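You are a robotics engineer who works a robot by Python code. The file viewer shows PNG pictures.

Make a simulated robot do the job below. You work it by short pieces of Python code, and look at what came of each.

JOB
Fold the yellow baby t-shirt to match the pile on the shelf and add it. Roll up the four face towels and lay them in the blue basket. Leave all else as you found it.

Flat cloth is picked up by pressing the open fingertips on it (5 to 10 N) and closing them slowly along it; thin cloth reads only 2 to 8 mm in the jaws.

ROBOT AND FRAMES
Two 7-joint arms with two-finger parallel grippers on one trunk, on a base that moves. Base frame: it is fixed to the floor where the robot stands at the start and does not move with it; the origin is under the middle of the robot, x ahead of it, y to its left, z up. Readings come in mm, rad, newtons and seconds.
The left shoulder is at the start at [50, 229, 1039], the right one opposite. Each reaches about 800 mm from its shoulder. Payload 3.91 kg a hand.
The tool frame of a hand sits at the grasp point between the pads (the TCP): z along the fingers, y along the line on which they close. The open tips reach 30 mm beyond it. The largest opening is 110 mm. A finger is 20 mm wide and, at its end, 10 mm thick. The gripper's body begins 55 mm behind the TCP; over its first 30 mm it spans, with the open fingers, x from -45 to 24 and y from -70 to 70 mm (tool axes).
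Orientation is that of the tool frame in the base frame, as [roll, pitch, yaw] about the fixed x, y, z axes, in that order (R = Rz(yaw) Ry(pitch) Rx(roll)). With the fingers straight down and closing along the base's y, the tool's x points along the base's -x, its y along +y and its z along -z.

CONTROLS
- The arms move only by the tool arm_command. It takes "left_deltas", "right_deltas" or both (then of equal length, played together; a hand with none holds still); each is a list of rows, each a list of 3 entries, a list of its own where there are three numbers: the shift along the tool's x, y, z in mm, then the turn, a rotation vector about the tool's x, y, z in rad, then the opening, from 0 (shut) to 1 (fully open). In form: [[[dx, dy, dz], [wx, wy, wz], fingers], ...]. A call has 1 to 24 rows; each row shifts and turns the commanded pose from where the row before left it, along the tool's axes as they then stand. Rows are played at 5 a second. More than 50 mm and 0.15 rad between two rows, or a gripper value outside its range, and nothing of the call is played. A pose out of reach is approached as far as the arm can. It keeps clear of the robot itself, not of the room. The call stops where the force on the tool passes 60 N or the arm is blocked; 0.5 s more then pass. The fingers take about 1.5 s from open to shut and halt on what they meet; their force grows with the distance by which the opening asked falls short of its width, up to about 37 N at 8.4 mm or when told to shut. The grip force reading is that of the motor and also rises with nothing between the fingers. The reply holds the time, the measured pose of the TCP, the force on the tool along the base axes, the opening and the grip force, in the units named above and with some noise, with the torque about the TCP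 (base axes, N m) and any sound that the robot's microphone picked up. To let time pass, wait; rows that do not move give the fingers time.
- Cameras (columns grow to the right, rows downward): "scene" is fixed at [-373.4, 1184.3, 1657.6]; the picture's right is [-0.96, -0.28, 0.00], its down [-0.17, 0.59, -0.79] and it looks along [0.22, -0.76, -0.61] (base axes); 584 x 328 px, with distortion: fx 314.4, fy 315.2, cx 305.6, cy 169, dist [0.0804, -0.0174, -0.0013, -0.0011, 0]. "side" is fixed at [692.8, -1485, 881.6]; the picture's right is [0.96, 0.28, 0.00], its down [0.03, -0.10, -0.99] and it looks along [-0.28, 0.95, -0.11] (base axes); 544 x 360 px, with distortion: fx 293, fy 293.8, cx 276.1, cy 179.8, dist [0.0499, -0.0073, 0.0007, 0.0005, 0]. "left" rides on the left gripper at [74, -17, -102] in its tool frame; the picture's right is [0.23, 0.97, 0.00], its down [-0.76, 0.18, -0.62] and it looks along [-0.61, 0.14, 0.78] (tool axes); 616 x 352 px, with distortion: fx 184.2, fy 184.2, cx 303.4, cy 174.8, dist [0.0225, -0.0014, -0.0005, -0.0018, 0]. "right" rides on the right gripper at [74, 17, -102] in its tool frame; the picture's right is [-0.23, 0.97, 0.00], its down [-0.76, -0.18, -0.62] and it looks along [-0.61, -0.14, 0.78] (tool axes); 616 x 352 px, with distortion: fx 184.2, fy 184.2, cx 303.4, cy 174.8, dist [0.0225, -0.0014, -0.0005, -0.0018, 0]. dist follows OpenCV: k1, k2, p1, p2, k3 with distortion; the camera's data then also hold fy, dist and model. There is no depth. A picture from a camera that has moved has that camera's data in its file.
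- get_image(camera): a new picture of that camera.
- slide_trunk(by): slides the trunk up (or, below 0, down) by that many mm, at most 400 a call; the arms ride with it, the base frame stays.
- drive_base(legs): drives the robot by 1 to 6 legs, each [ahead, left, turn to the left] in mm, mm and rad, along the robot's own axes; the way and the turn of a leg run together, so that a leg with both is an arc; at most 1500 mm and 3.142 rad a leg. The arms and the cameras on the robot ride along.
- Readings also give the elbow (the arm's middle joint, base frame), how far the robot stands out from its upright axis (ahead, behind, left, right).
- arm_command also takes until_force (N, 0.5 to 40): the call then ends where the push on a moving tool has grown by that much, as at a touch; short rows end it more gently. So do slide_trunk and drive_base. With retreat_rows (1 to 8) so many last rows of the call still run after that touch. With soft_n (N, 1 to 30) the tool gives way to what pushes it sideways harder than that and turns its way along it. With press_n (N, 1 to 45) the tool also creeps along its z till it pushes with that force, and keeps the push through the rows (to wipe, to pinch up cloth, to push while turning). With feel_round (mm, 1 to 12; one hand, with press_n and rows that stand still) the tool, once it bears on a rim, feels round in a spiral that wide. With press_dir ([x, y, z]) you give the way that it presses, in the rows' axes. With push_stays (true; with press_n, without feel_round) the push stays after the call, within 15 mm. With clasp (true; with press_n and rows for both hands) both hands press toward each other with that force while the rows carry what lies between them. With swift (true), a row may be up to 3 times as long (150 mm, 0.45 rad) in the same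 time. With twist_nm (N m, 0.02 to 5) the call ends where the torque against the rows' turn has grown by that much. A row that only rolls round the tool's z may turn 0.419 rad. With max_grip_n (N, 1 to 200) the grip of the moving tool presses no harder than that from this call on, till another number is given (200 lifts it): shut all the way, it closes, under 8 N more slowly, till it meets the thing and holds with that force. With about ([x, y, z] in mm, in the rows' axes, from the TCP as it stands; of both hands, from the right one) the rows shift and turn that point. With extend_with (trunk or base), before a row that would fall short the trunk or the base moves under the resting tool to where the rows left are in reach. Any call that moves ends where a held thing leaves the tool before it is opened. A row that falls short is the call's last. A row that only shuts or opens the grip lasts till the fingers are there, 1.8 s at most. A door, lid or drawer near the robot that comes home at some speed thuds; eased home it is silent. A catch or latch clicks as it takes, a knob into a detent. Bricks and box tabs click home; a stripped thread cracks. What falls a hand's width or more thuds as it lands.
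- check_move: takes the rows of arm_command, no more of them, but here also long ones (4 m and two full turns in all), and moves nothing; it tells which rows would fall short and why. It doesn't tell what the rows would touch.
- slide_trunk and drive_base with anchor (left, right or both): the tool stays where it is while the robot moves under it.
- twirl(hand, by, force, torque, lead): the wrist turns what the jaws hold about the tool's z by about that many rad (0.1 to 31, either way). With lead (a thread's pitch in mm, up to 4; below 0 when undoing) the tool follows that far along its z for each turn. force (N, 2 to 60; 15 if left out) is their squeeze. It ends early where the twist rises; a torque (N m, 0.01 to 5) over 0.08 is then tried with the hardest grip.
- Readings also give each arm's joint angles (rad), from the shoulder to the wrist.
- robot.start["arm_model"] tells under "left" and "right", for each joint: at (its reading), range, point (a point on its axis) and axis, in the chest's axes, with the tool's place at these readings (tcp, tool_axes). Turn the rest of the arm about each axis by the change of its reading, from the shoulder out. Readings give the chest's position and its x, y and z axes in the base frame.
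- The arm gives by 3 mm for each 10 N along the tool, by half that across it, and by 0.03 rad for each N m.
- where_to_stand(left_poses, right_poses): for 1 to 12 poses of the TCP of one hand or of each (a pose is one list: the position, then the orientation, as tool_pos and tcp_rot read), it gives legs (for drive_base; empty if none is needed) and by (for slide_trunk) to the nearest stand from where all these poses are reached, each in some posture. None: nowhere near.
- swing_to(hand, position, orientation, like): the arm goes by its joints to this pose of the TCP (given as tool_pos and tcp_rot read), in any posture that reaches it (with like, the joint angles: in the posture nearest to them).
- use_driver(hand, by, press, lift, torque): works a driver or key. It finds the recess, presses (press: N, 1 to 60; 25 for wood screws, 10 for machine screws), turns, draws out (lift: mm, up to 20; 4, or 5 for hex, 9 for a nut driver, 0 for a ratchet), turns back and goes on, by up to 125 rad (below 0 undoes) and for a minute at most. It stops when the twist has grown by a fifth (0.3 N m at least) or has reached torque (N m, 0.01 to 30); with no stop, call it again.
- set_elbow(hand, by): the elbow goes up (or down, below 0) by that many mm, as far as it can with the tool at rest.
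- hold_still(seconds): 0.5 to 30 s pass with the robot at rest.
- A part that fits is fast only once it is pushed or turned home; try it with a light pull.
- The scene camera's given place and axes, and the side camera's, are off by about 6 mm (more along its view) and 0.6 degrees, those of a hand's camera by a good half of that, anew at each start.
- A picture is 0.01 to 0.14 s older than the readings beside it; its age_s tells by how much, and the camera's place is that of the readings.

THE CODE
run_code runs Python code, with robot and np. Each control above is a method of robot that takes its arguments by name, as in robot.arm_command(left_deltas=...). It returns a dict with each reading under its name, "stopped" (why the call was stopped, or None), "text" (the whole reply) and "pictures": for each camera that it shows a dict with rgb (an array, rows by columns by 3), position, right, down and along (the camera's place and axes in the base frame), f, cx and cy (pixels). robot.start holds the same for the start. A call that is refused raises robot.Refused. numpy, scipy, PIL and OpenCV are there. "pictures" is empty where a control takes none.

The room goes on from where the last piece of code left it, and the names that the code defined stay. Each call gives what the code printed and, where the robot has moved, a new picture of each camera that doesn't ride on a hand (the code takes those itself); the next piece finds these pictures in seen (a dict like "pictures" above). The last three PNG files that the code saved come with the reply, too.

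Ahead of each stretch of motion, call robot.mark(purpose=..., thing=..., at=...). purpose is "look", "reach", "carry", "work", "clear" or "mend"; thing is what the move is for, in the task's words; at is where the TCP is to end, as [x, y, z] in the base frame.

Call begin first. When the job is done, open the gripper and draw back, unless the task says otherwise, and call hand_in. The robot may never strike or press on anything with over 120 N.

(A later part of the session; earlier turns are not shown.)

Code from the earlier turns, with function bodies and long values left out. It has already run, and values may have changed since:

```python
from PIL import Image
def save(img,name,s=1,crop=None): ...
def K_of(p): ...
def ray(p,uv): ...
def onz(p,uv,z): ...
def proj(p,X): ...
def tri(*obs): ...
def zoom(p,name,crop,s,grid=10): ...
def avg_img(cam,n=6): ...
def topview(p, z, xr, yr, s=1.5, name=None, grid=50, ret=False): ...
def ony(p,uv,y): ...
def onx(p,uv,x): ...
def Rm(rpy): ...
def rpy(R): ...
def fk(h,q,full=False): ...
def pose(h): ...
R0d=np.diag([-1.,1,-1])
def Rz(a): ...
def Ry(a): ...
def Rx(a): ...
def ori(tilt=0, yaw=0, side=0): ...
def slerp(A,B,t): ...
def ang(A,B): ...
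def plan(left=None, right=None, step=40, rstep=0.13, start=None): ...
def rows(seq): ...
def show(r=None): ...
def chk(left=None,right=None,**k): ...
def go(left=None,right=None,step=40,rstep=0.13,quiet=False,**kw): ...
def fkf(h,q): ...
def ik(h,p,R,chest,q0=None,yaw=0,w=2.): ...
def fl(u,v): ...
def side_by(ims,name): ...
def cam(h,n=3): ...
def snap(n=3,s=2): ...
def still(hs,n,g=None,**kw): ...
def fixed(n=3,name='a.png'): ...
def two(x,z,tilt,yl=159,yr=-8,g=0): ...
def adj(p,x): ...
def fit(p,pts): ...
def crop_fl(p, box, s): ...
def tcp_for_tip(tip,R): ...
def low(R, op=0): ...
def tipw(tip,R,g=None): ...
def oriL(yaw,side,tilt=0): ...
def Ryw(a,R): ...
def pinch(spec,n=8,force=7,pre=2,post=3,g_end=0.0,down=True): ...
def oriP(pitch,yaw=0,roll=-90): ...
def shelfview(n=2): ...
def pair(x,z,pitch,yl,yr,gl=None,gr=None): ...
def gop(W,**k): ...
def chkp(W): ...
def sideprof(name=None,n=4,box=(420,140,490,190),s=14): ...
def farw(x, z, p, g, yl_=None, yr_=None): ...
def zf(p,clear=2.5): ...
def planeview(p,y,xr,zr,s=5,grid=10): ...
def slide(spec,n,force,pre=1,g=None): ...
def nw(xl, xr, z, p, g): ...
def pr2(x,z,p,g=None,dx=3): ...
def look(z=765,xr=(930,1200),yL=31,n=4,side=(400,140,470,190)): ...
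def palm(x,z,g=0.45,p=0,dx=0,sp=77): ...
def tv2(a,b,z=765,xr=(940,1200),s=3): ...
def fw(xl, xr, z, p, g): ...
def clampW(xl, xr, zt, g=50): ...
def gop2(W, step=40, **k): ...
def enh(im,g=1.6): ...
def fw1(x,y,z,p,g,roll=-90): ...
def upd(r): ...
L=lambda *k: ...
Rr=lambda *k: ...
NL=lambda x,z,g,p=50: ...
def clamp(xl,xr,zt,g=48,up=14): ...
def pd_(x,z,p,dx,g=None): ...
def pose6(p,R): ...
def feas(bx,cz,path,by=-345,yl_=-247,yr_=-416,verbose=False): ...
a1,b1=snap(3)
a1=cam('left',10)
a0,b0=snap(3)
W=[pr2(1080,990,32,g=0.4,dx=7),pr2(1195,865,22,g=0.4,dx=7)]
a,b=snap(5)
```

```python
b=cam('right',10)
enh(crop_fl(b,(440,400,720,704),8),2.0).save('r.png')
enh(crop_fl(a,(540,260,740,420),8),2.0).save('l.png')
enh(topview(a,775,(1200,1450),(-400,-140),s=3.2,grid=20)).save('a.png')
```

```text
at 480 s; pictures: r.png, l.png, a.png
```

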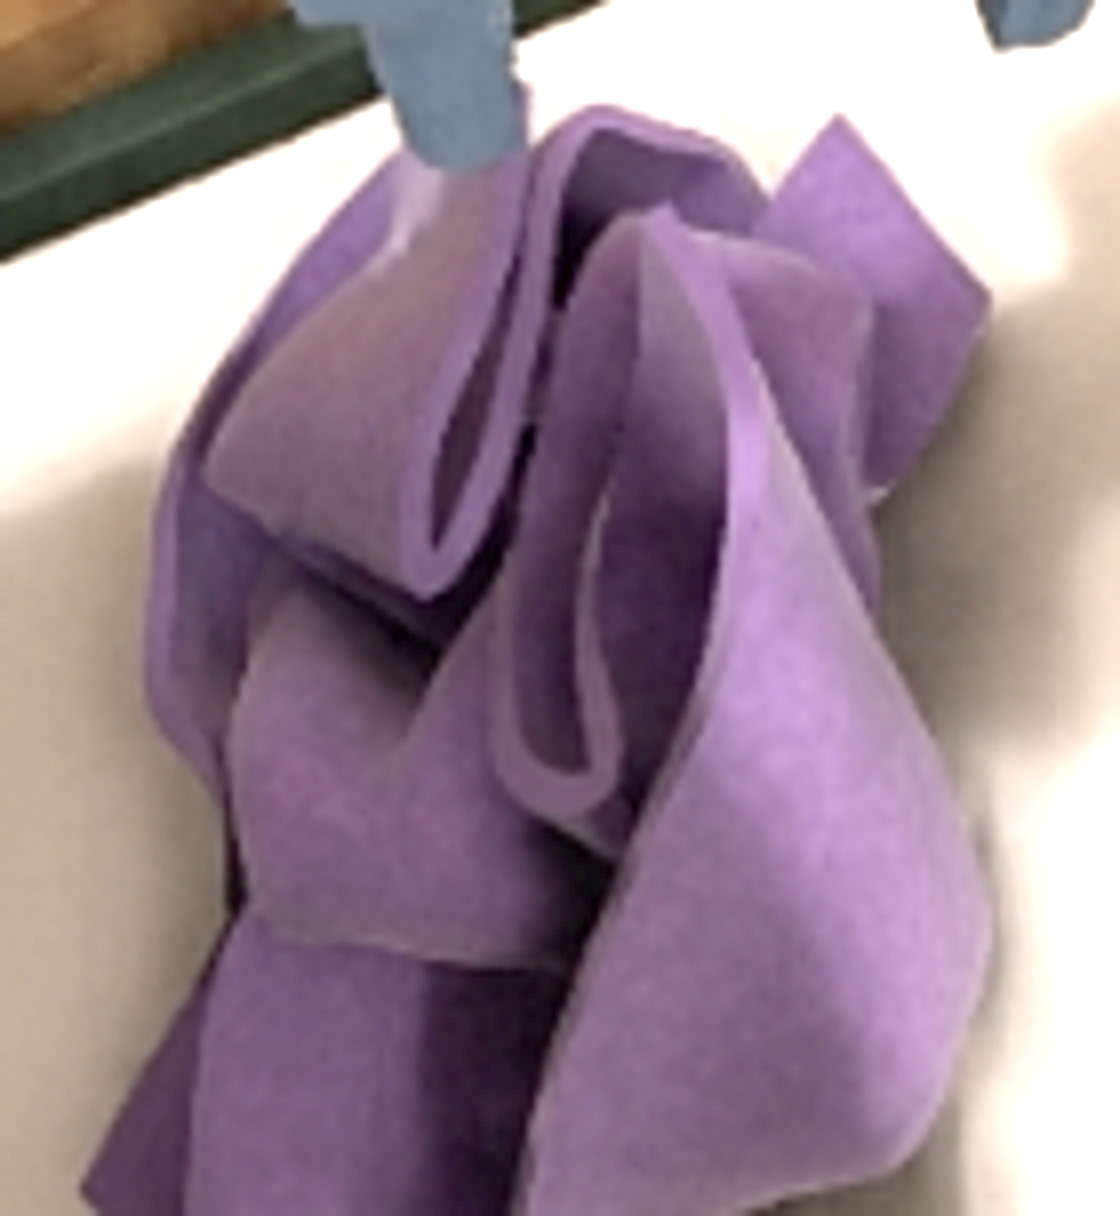

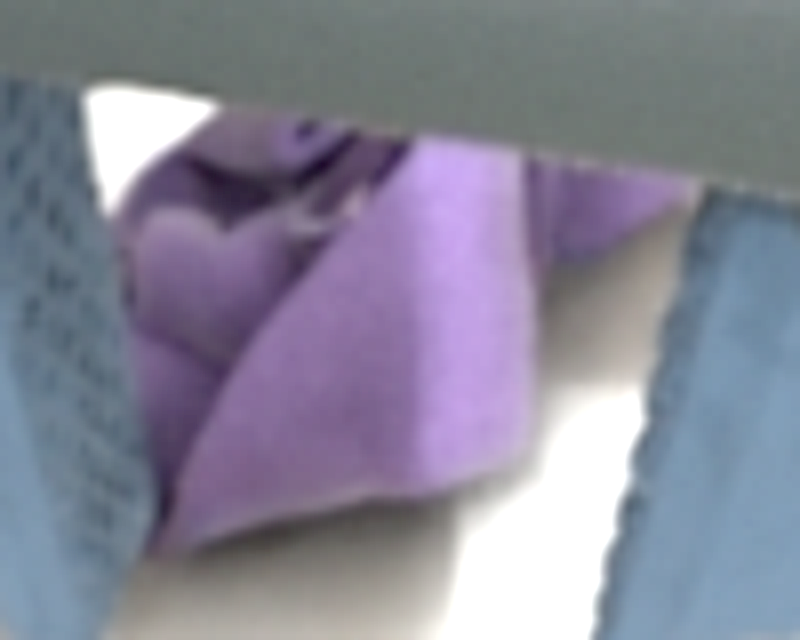

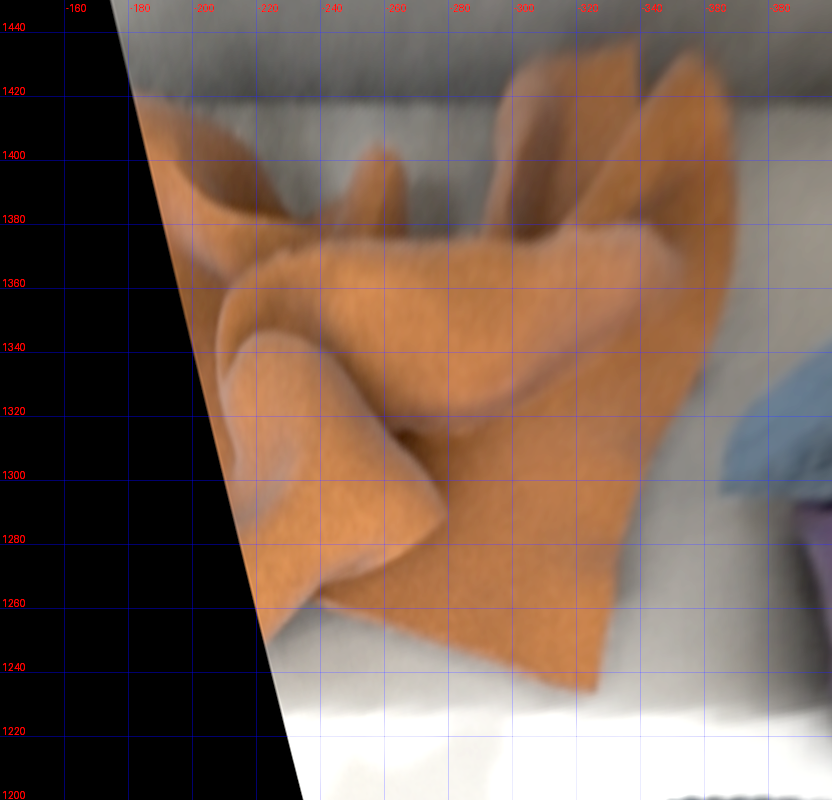

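```python
def proj(p,X):
    c=(np.array(X,float)-p['position'])@np.array([p['right'],p['down'],p['along']]).T
    a_,b_=c[0]/c[2],c[1]/c[2];r2=a_*a_+b_*b_;k1,k2,p1,p2,k3=p['dist'];f=1+k1*r2+k2*r2*r2
    return (p['f']*(a_*f+2*p1*a_*b_+p2*(r2+2*a_*a_))+p['cx'],p['fy']*(b_*f+p1*(r2+2*b_*b_)+2*p2*a_*b_)+p['cy'])
def tv(p,z,xy): return (p,proj(p,(xy[0],xy[1],z)))
pairs={'c1':((1216,-519.5),(1214,-516)),'f1':((1202,-484),(1195,-483)),'tip':((1250,-516),(1259,-508)),'c3':((1357,-417),(1350,-415)),'sailL':((1292,-402),(1291,-389)),'loop':((1298,-472),(1297,-467)),'p5':((1339,-502),(1335,-500))}
for k,(u,v) in pairs.items(): print(k,tri(tv(b,775,u),tv(b0,775,v)))
enh(crop_fl(b1,(750,420,880,570),14),2.0).save('a.png')
enh(crop_fl(a1,(770,400,900,540),14),2.0).save('l.png')
```

```text
c1 (array([1215. , -517.6,  775.3]), [1.8, 1.8])
f1 (array([1204. , -488.4,  757.8]), [1.2, 1.2])
tip (array([1236.4, -498. ,  811.7]), [0.7, 0.7])
c3 (array([1356.9, -416.3,  770.9]), [2.8, 2.8])
sailL (array([1324.9, -395.2,  721.1]), [5.0, 5.0])
loop (array([1287.8, -465.9,  790.2]), [2.2, 2.2])
p5 (array([1332.3, -498.9,  781.1]), [1.7, 1.7])
at 480 s; pictures: a.png, l.png
```

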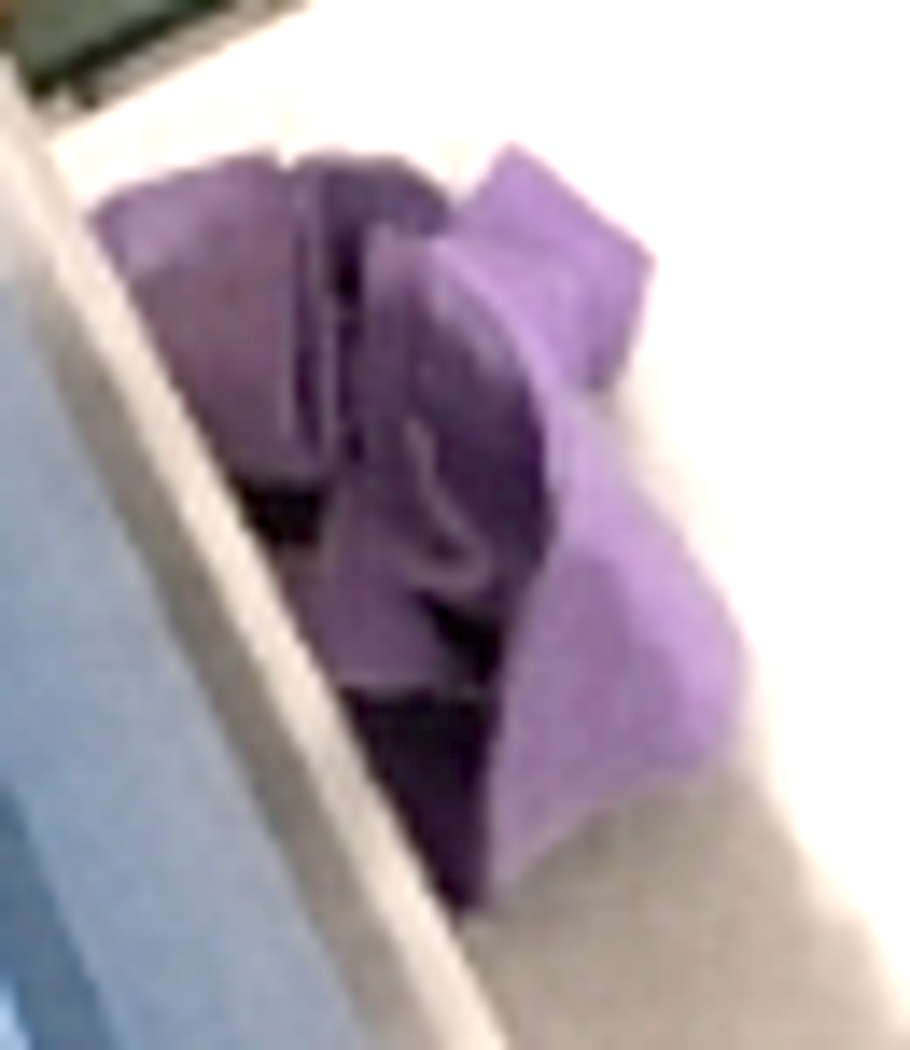

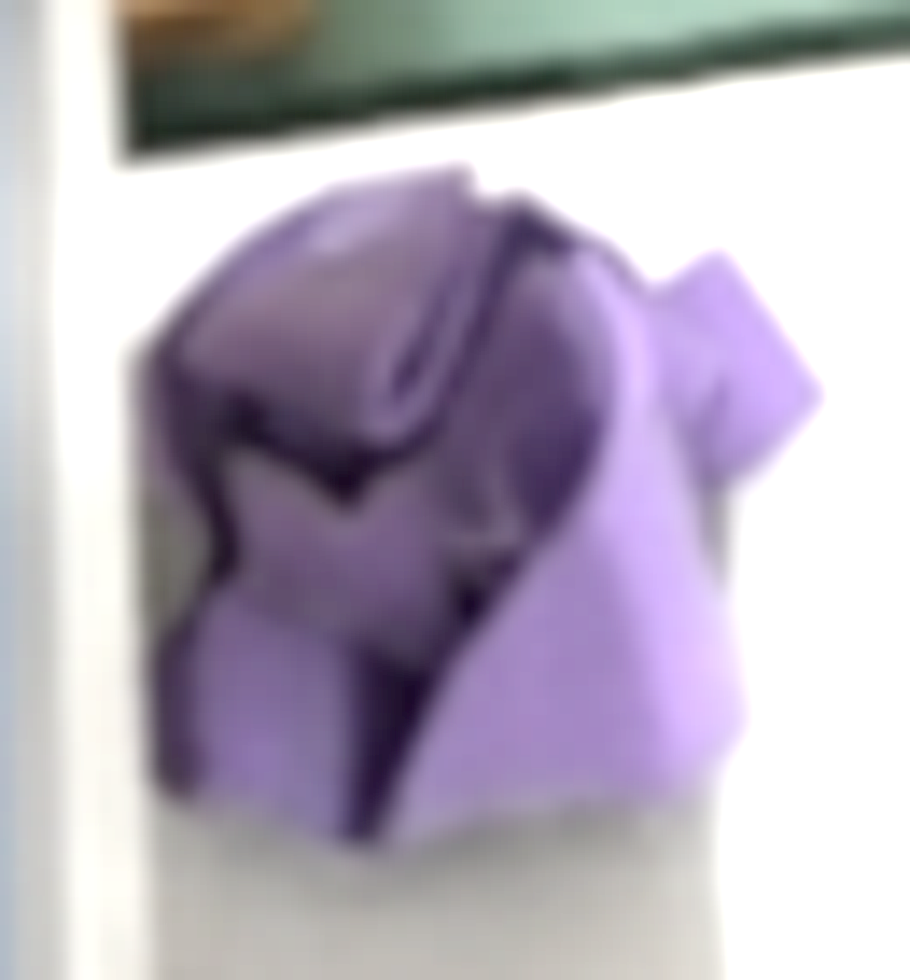

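```python
R=oriP(20)
robot.mark(purpose="reach",thing="purple face towel",at=[1224,-488,825])
go(right=[tipw((1224,-488,828),R,26/110)],step=20)
b2=cam('right',6)
enh(crop_fl(b2,(480,340,780,640),6),2.0).save('r.png')
enh(topview(b2,808,(1200,1300),(-540,-430),s=7,grid=10),2.0).save('a.png')
```

```text
right rows 3 err [-0.6 -0.1 -0.6] ang 0.009
l [1185.1 -319.6  891.4] z [0.37, 0.0, -0.93] F [0.1, -0.1, 0.9] open 44.7 gf 0.0 elb [930.0, -91.9, 1137.9] q [1.7, 0.18, -1.92, 1.19, 1.47, -1.12, -0.49]
r [1213.1 -488.1  855.6] z [0.34, 0.01, -0.94] F [-0.5, -0.1, 0.0] open 25.7 gf 0.0 elb [923.1, -663.0, 1132.0] q [1.69, 0.3, -2.07, 1.12, -1.52, 0.96, -0.72]
t 480.8 stopped None base [571.8, -359.7, -0.005] chest [573.3, -358.0, 1105.7]
at 481 s; pictures: scene, side, r.png, a.png
```

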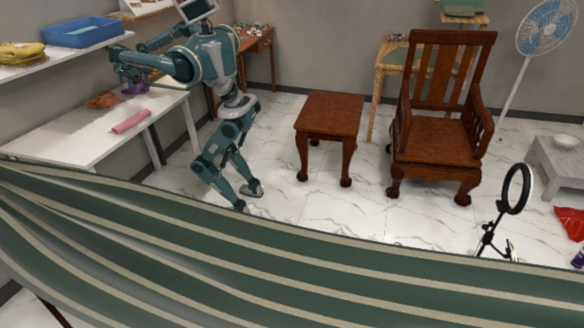

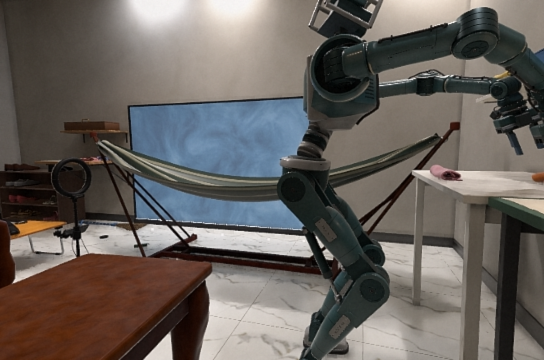

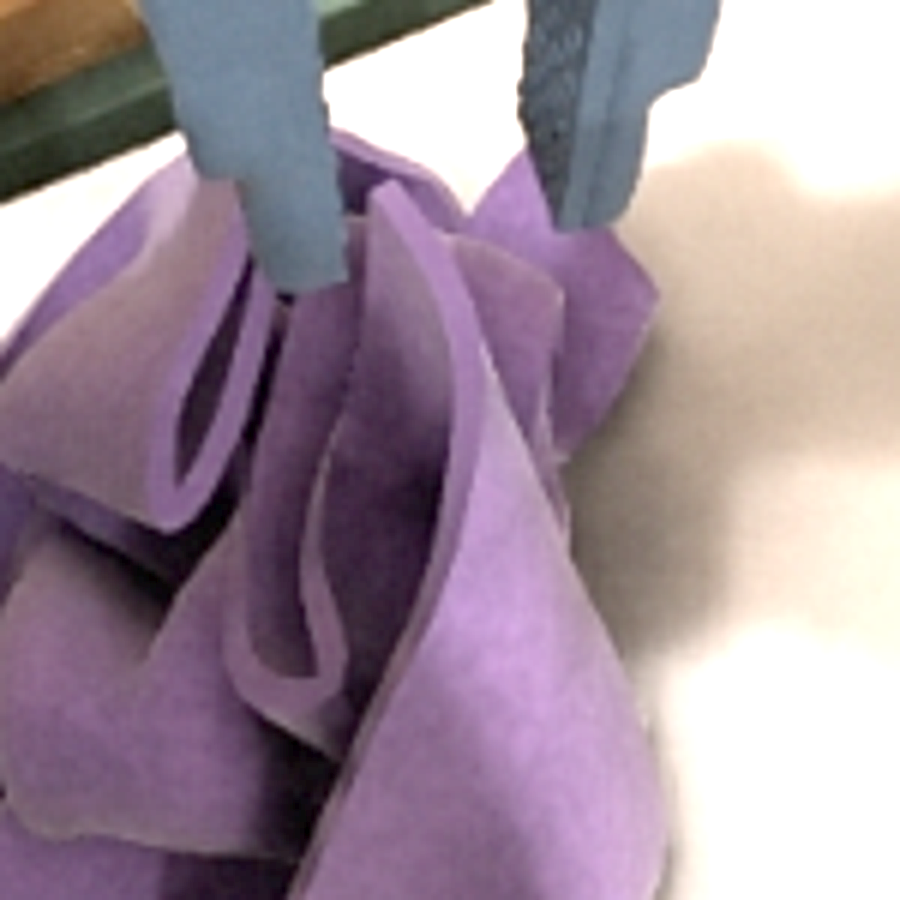

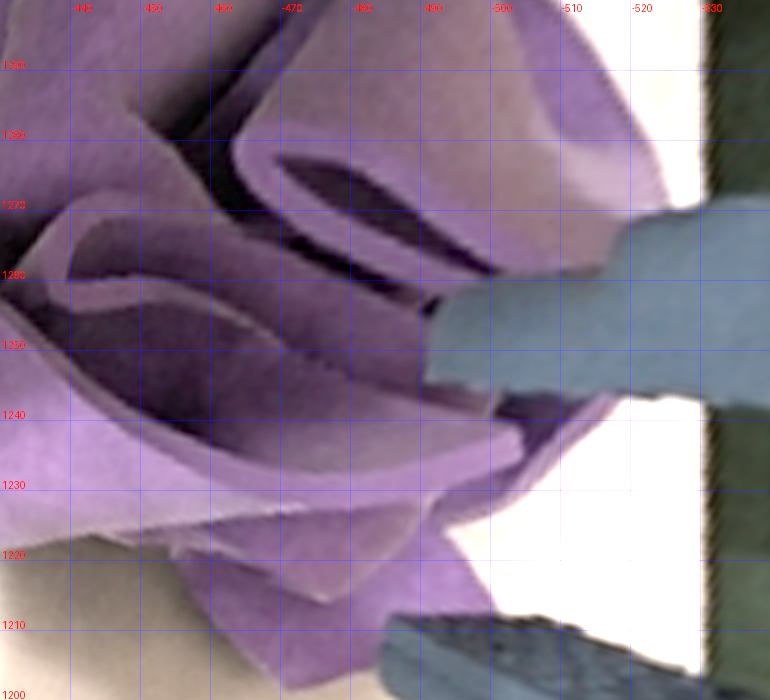

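```python
R=oriP(18)
go(right=[tipw((1233,-490,794),R,24/110)],step=12,quiet=True)
print(pose('right')[0]+30*pose('right')[1][:,2])
still(['right'],1,0.0);show()
b3=cam('right',4)
enh(crop_fl(b3,(480,340,780,640),6),2.0).save('r.png')
WR=[tipw((1222,-488,830),oriP(22)),tipw((1165,-475,930),oriP(35)),tipw((1145,-460,1040),oriP(45)),tipw((1140,-455,1135),oriP(48))]
WL=[tipw((1175,-300,875),oriP(26,-5),0.5),tipw((1120,-265,900),oriP(40,-20),0.8),tipw((1085,-250,920),oriP(50,-35),0.8),tipw((1070,-250,930),oriP(55,-40),0.8)]
chk(left=WL,right=WR)
```

```text
[1232.8 -490.3  793.9]
l [1185.1 -319.5  891.3] z [0.37, 0.0, -0.93] F [0.1, 0.3, 1.2] open 44.7 gf 0.1 elb [930.0, -91.9, 1137.9] q [1.7, 0.18, -1.92, 1.19, 1.47, -1.12, -0.49]
r [1223.6 -490.3  822.6] z [0.31, -0.0, -0.95] F [-0.5, 0.1, 0.2] open 2.9 gf 37.1 elb [927.9, -644.2, 1105.0] q [1.6, 0.24, -2.06, 0.96, -1.49, 0.96, -0.81]
t 482.8 stopped None base [571.8, -359.7, -0.005] chest [573.3, -358.0, 1105.7]
every row is in reach
at 483 s; pictures: scene, side, r.png
```

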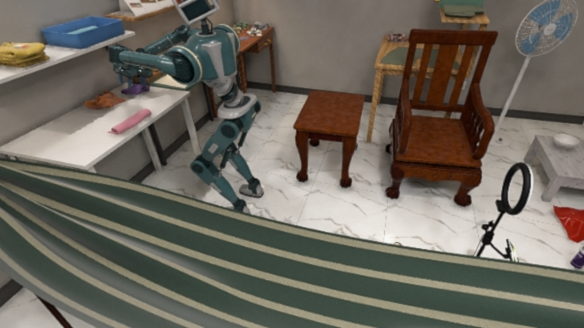

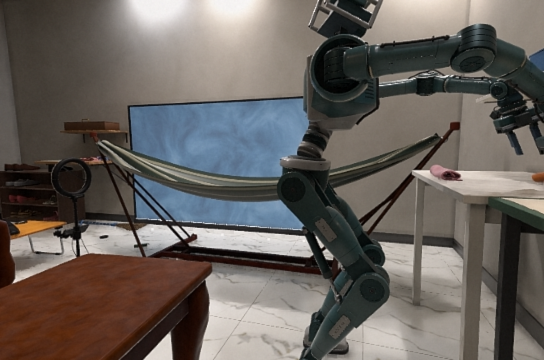

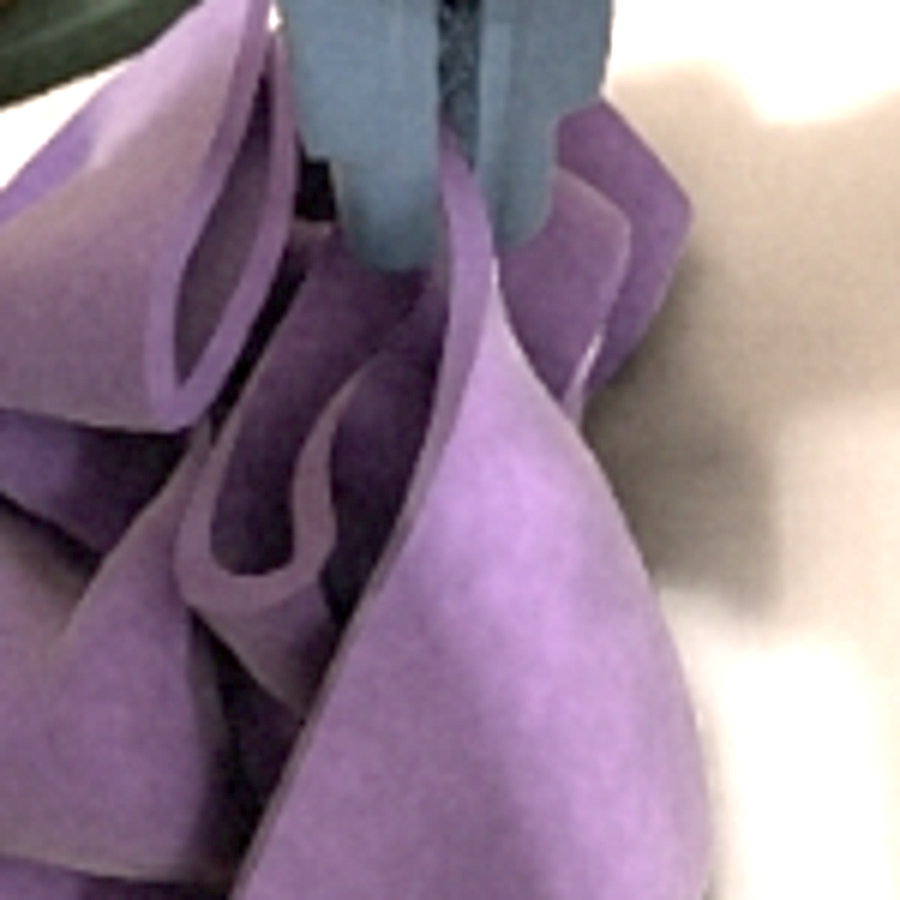

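```python
robot.mark(purpose="work",thing="purple face towel",at=WR[-1][0].round().tolist())
go(left=WL,right=WR,step=[20,35,38,32])
a,b=snap(4)
S,D=fixed(4,'a.png')
```

```text
left rows 12 err [ 0.3  0.3 -0.1] ang 0.004
right rows 12 err [ 1.1 -0.1  1.2] ang 0.006
l [1051.5 -233.9  947.1] z [0.63, -0.53, -0.57] F [0.3, -0.1, 0.8] open 88.4 gf 0.0 elb [801.2, 123.1, 1142.0] q [1.82, 1.01, -2.05, 2.2, 0.7, -0.53, -0.53]
r [1118.8 -455.1 1156.3] z [0.74, 0.0, -0.67] F [-0.1, 0.1, -0.2] open 2.6 gf 37.2 elb [825.9, -714.9, 1303.1] q [2.37, 0.48, -1.99, 1.76, -1.69, 1.15, -0.26]
t 485.9 stopped None base [571.8, -359.7, -0.005] chest [573.4, -358.0, 1106.1]
at 491 s; pictures: scene, side, l.png, r.png, a.png
```

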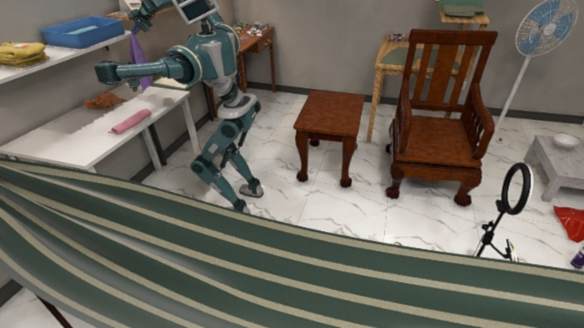

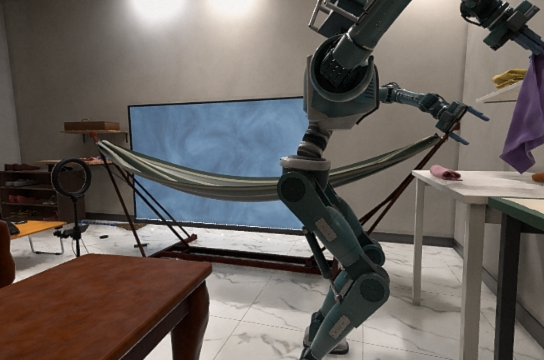

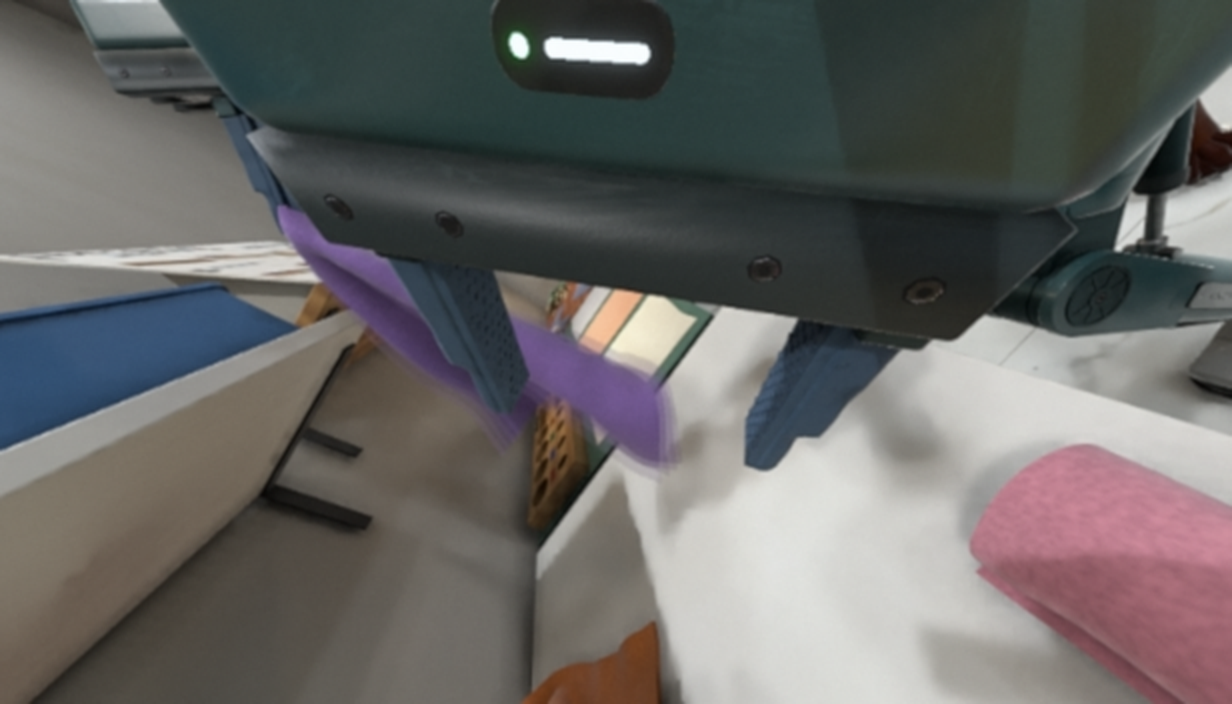

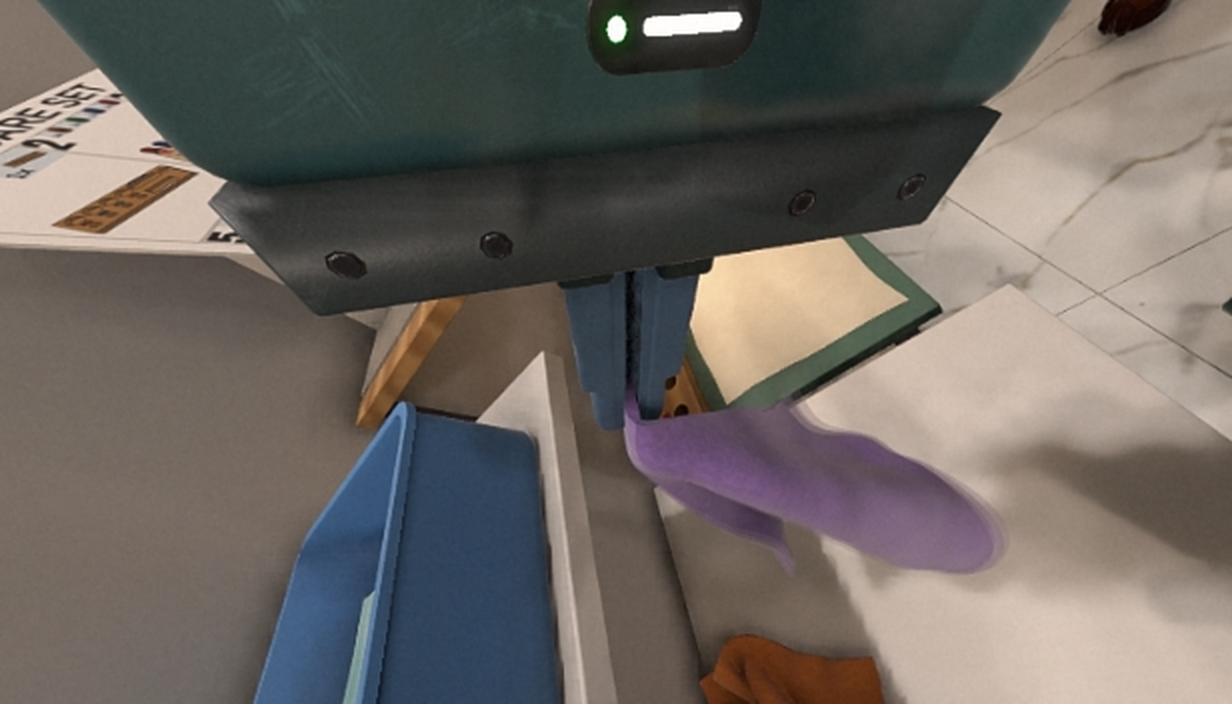

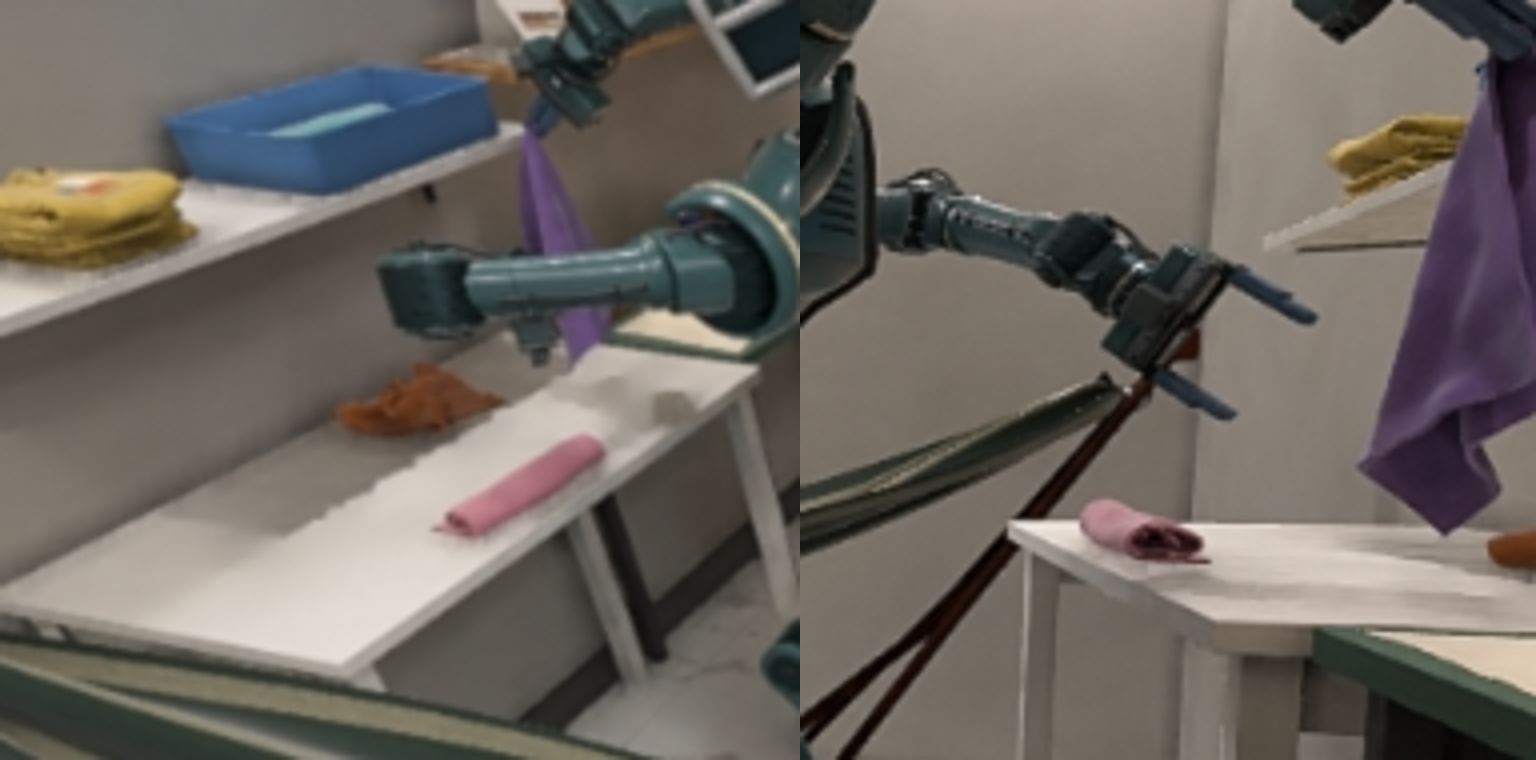

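```python
a=cam('left',6);b=cam('right',6);D=avg_img('side',6)
enh(crop_fl(a,(260,190,720,520),5),1.8).save('l.png')
enh(crop_fl(b,(600,360,1040,620),5),1.8).save('r.png')
enh(Image.fromarray(D['rgb']).crop((484,40,544,190)).resize((420,1050),Image.BICUBIC),1.9).save('a.png')
```

```text
at 491 s; pictures: l.png, r.png, a.png
```

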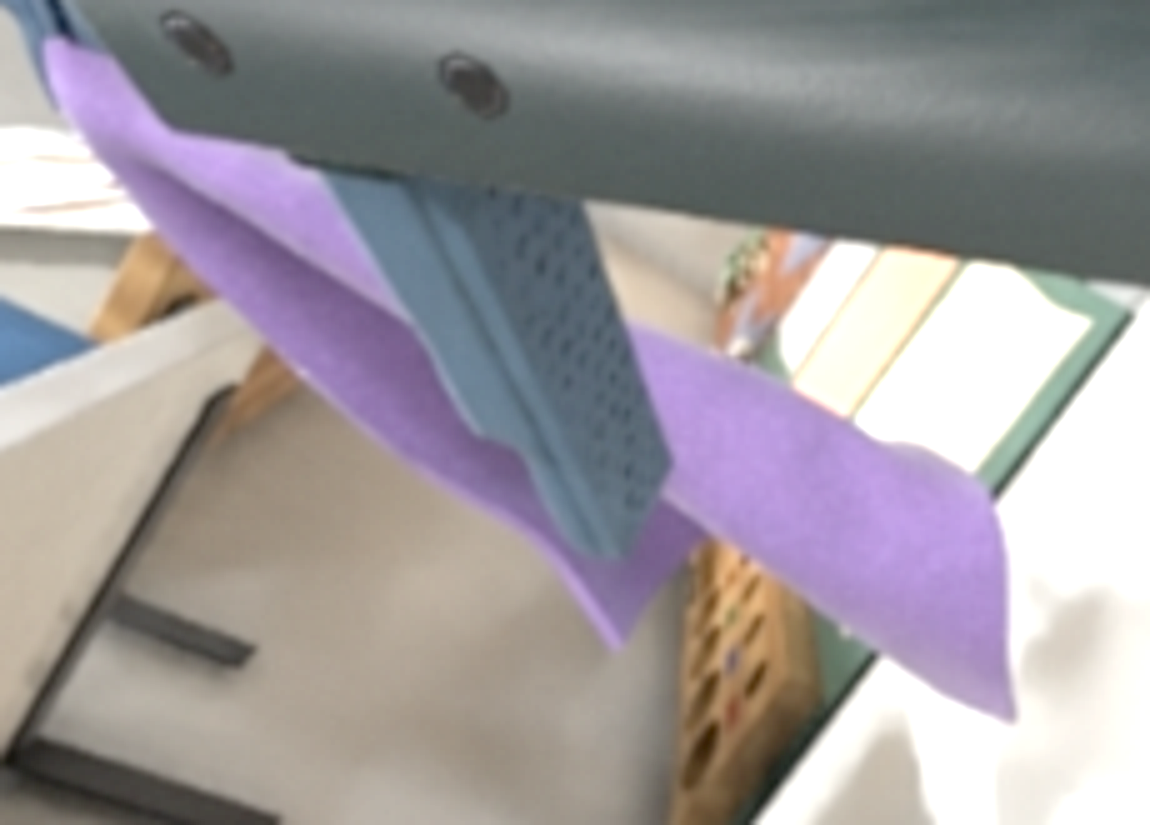

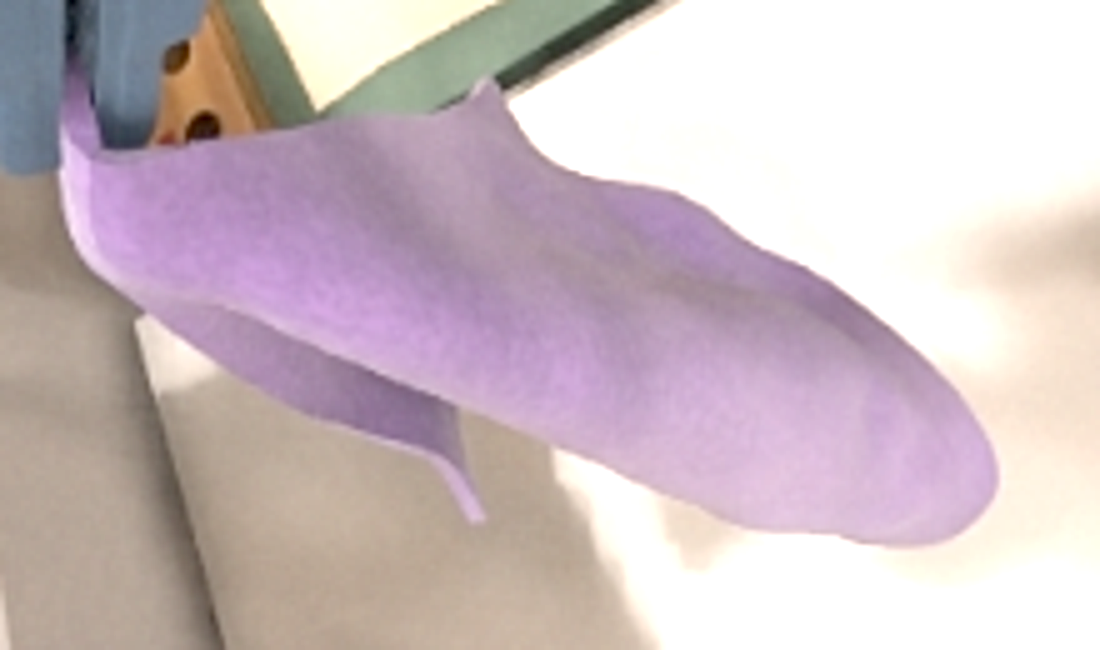

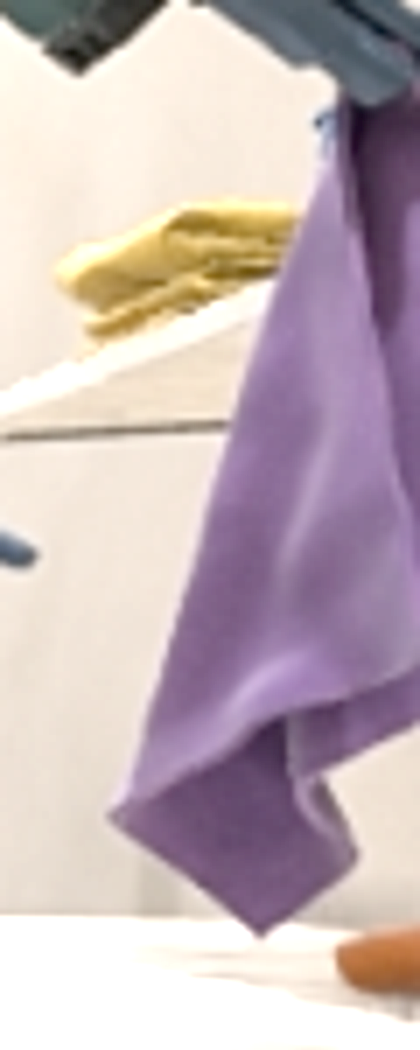

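```python
A=tri((a,fl(508,450)),(b,fl(791,567)));print('A',A)
print('kink',tri((a,fl(260+530/2.5,190+530/2.5)),(b,fl(600+440/2.5,360+458/2.5))))
print('bottom',tri((a,fl(260+1015/2.5,190+720/2.5)),(D,(484+262/7,40+935/7))))
print('fold',tri((b,fl(600+990/2.5,360+500/2.5)),(D,(484+110/7,40+818/7))))
for z in (900,890,880): print(z,onz(b,fl(795,392),z).round())
# lower edge from corner A toward the body: ray in the left picture
for xx in (1160,1170,1180,1190): print(xx,onx(a,fl(260+700/2.5,190+540/2.5),xx).round(), np.round((np.array([615.5,351.5])-np.array(proj(b,onx(a,fl(260+700/2.5,190+540/2.5),xx))))*2))
```

```text
A (array([1199.3, -399. ,  928.1]), [2.3, 2.3])
kink (array([1181. , -411. ,  972.8]), [2.4, 2.4])
bottom (array([1152. , -388.1,  798.5]), [3.9, 3.9])
fold (array([1099.9, -372. ,  851.3]), [2.8, 2.8])
900 [1139. -523.  900.]
890 [1142. -527.  890.]
880 [1144. -531.  880.]
1160 [1160. -424.  920.] [827. 511.]
1170 [1170. -446.  915.] [802. 487.]
1180 [1180. -469.  909.] [780. 466.]
1190 [1190. -492.  904.] [762. 448.]
at 491 s; pictures: none, as the robot has not moved
```

```python
def oriL(lean,yaw=0,pitch=0): return Rz(yaw)@Ry(-pitch)@Rx(-lean)@Rz(-90)@R0d
print(np.round(oriL(70),2))
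WR=[tipw((1100,-455,1138),oriP(48,18)),tipw((1062,-455,1140),oriP(48,35))]
WL=[tipw((1070,-275,945),oriL(40,-25,28),0.6),tipw((1078,-310,958),oriL(68,-8,0),0.45)]
chk(left=WL,right=WR)
```

```text
[[-0.   1.   0. ]
 [ 0.3  0.  -0.9]
 [-0.9 -0.  -0.3]]
every row is in reach
at 491 s; pictures: scene, side
```

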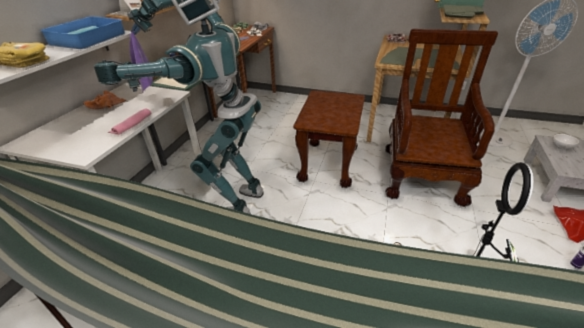

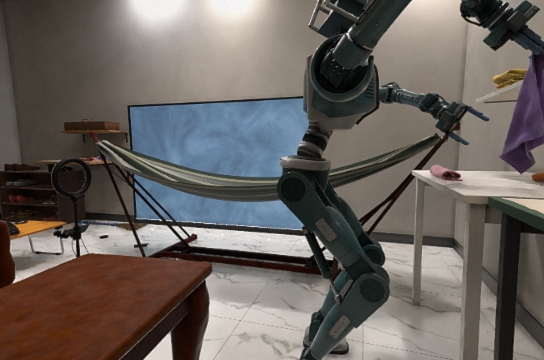

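```python
robot.mark(purpose="reach",thing="purple face towel",at=[1078,-370,940])
go(left=WL,right=WR,step=15,rstep=0.11)
import time
a=cam('left',3)
```

```text
left rows 14 err [ 0.7 -0.  -0.4] ang 0.007
right rows 14 err [ 0.4  0.3 -0.5] ang 0.005
l [1082.6 -282.5  968.8] z [-0.13, -0.92, -0.37] F [0.3, -0.5, 1.2] open 48.4 gf 0.1 elb [861.0, 63.9, 1053.0] q [1.34, 0.74, -1.42, 1.42, 2.56, -1.06, -1.39]
r [1044.1 -467.5 1159.6] z [0.61, 0.43, -0.67] F [0.1, -0.2, 0.1] open 2.6 gf 37.0 elb [782.0, -809.8, 1254.2] q [2.34, 0.86, -1.86, 2.03, -1.46, 0.92, -0.92]
t 495.2 stopped None base [571.8, -359.7, -0.005] chest [573.3, -358.0, 1106.2]
at 496 s; pictures: scene, side
```

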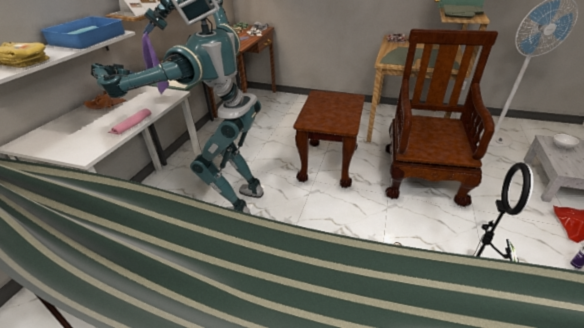

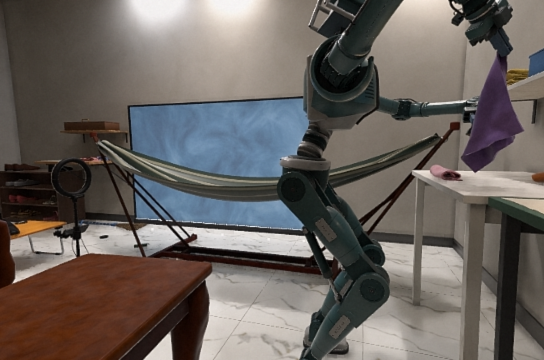

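```python
a,b=snap(5)
D=avg_img('side',4)
enh(Image.fromarray(D['rgb']).crop((440,40,544,190)).resize((624,900),Image.BICUBIC),1.9).save('a.png')
```

```text
at 496 s; pictures: l.png, r.png, a.png
```

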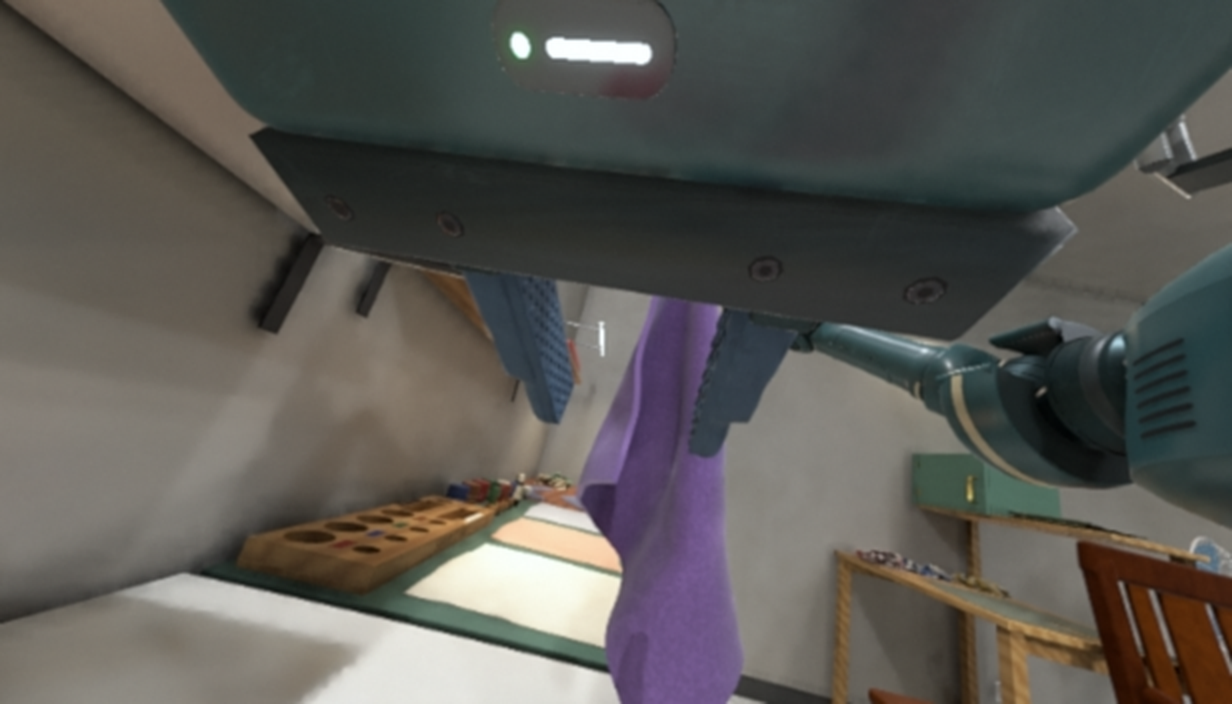

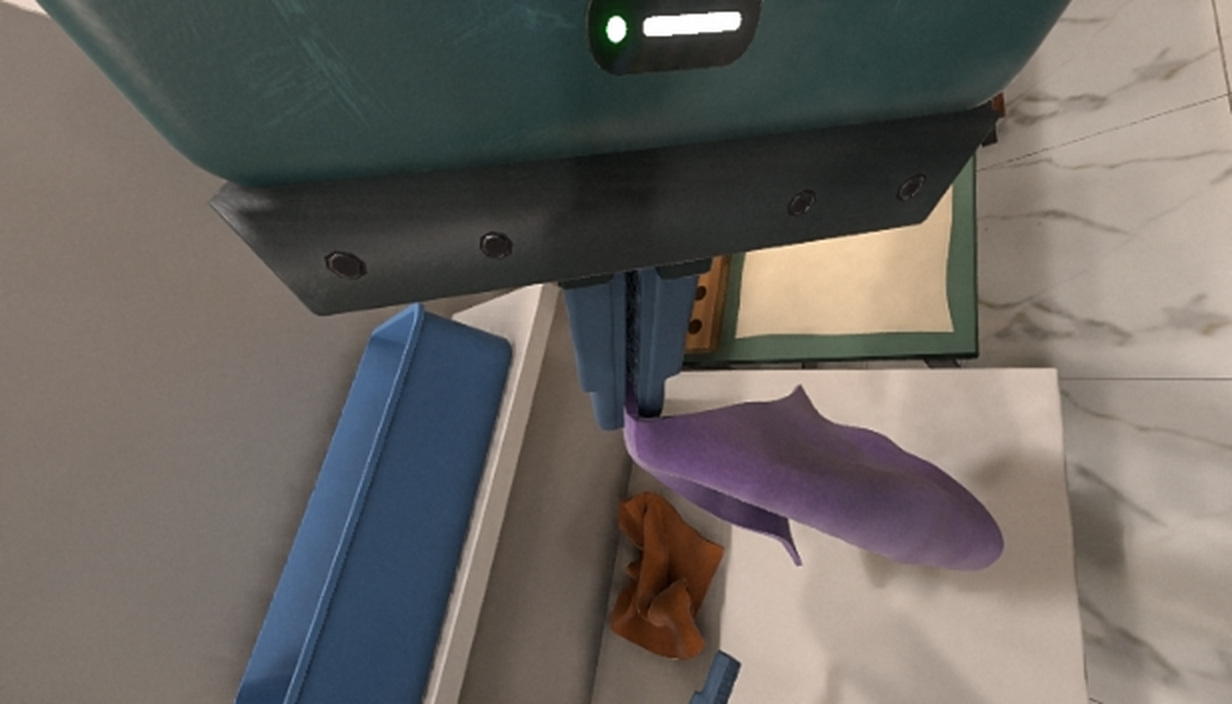

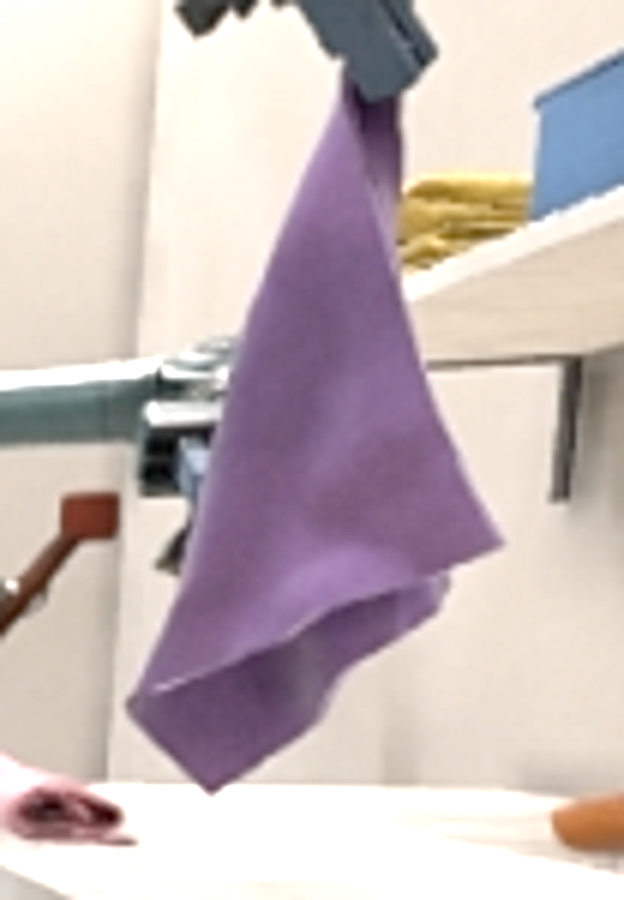

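```python
side_by([enh(crop_fl(a,(540,380,700,600),8),1.8),enh(crop_fl(b,(720,470,860,600),10),1.8)],'a.png')
A=tri((a,fl(616,484)),(b,fl(800,565)));print('A',A)
print('kink',tri((a,fl(637,410)),(b,fl(782,539))))
for yy in (-385,-400,-415,-430): 
    X=ony(a,fl(585,486),yy);print(X.round(), np.round((np.array([615.5,351.5])-np.array(proj(b,X)))*2))
```

```text
A (array([1075.5, -376.5,  928.1]), [1.3, 1.3])
kink (array([1070.5, -397.3,  972.9]), [0.4, 0.4])
[1091. -385.  922.] [785. 545.]
[1092. -400.  921.] [787. 525.]
[1092. -415.  920.] [789. 505.]
[1092. -430.  919.] [790. 486.]
at 496 s; pictures: a.png
```

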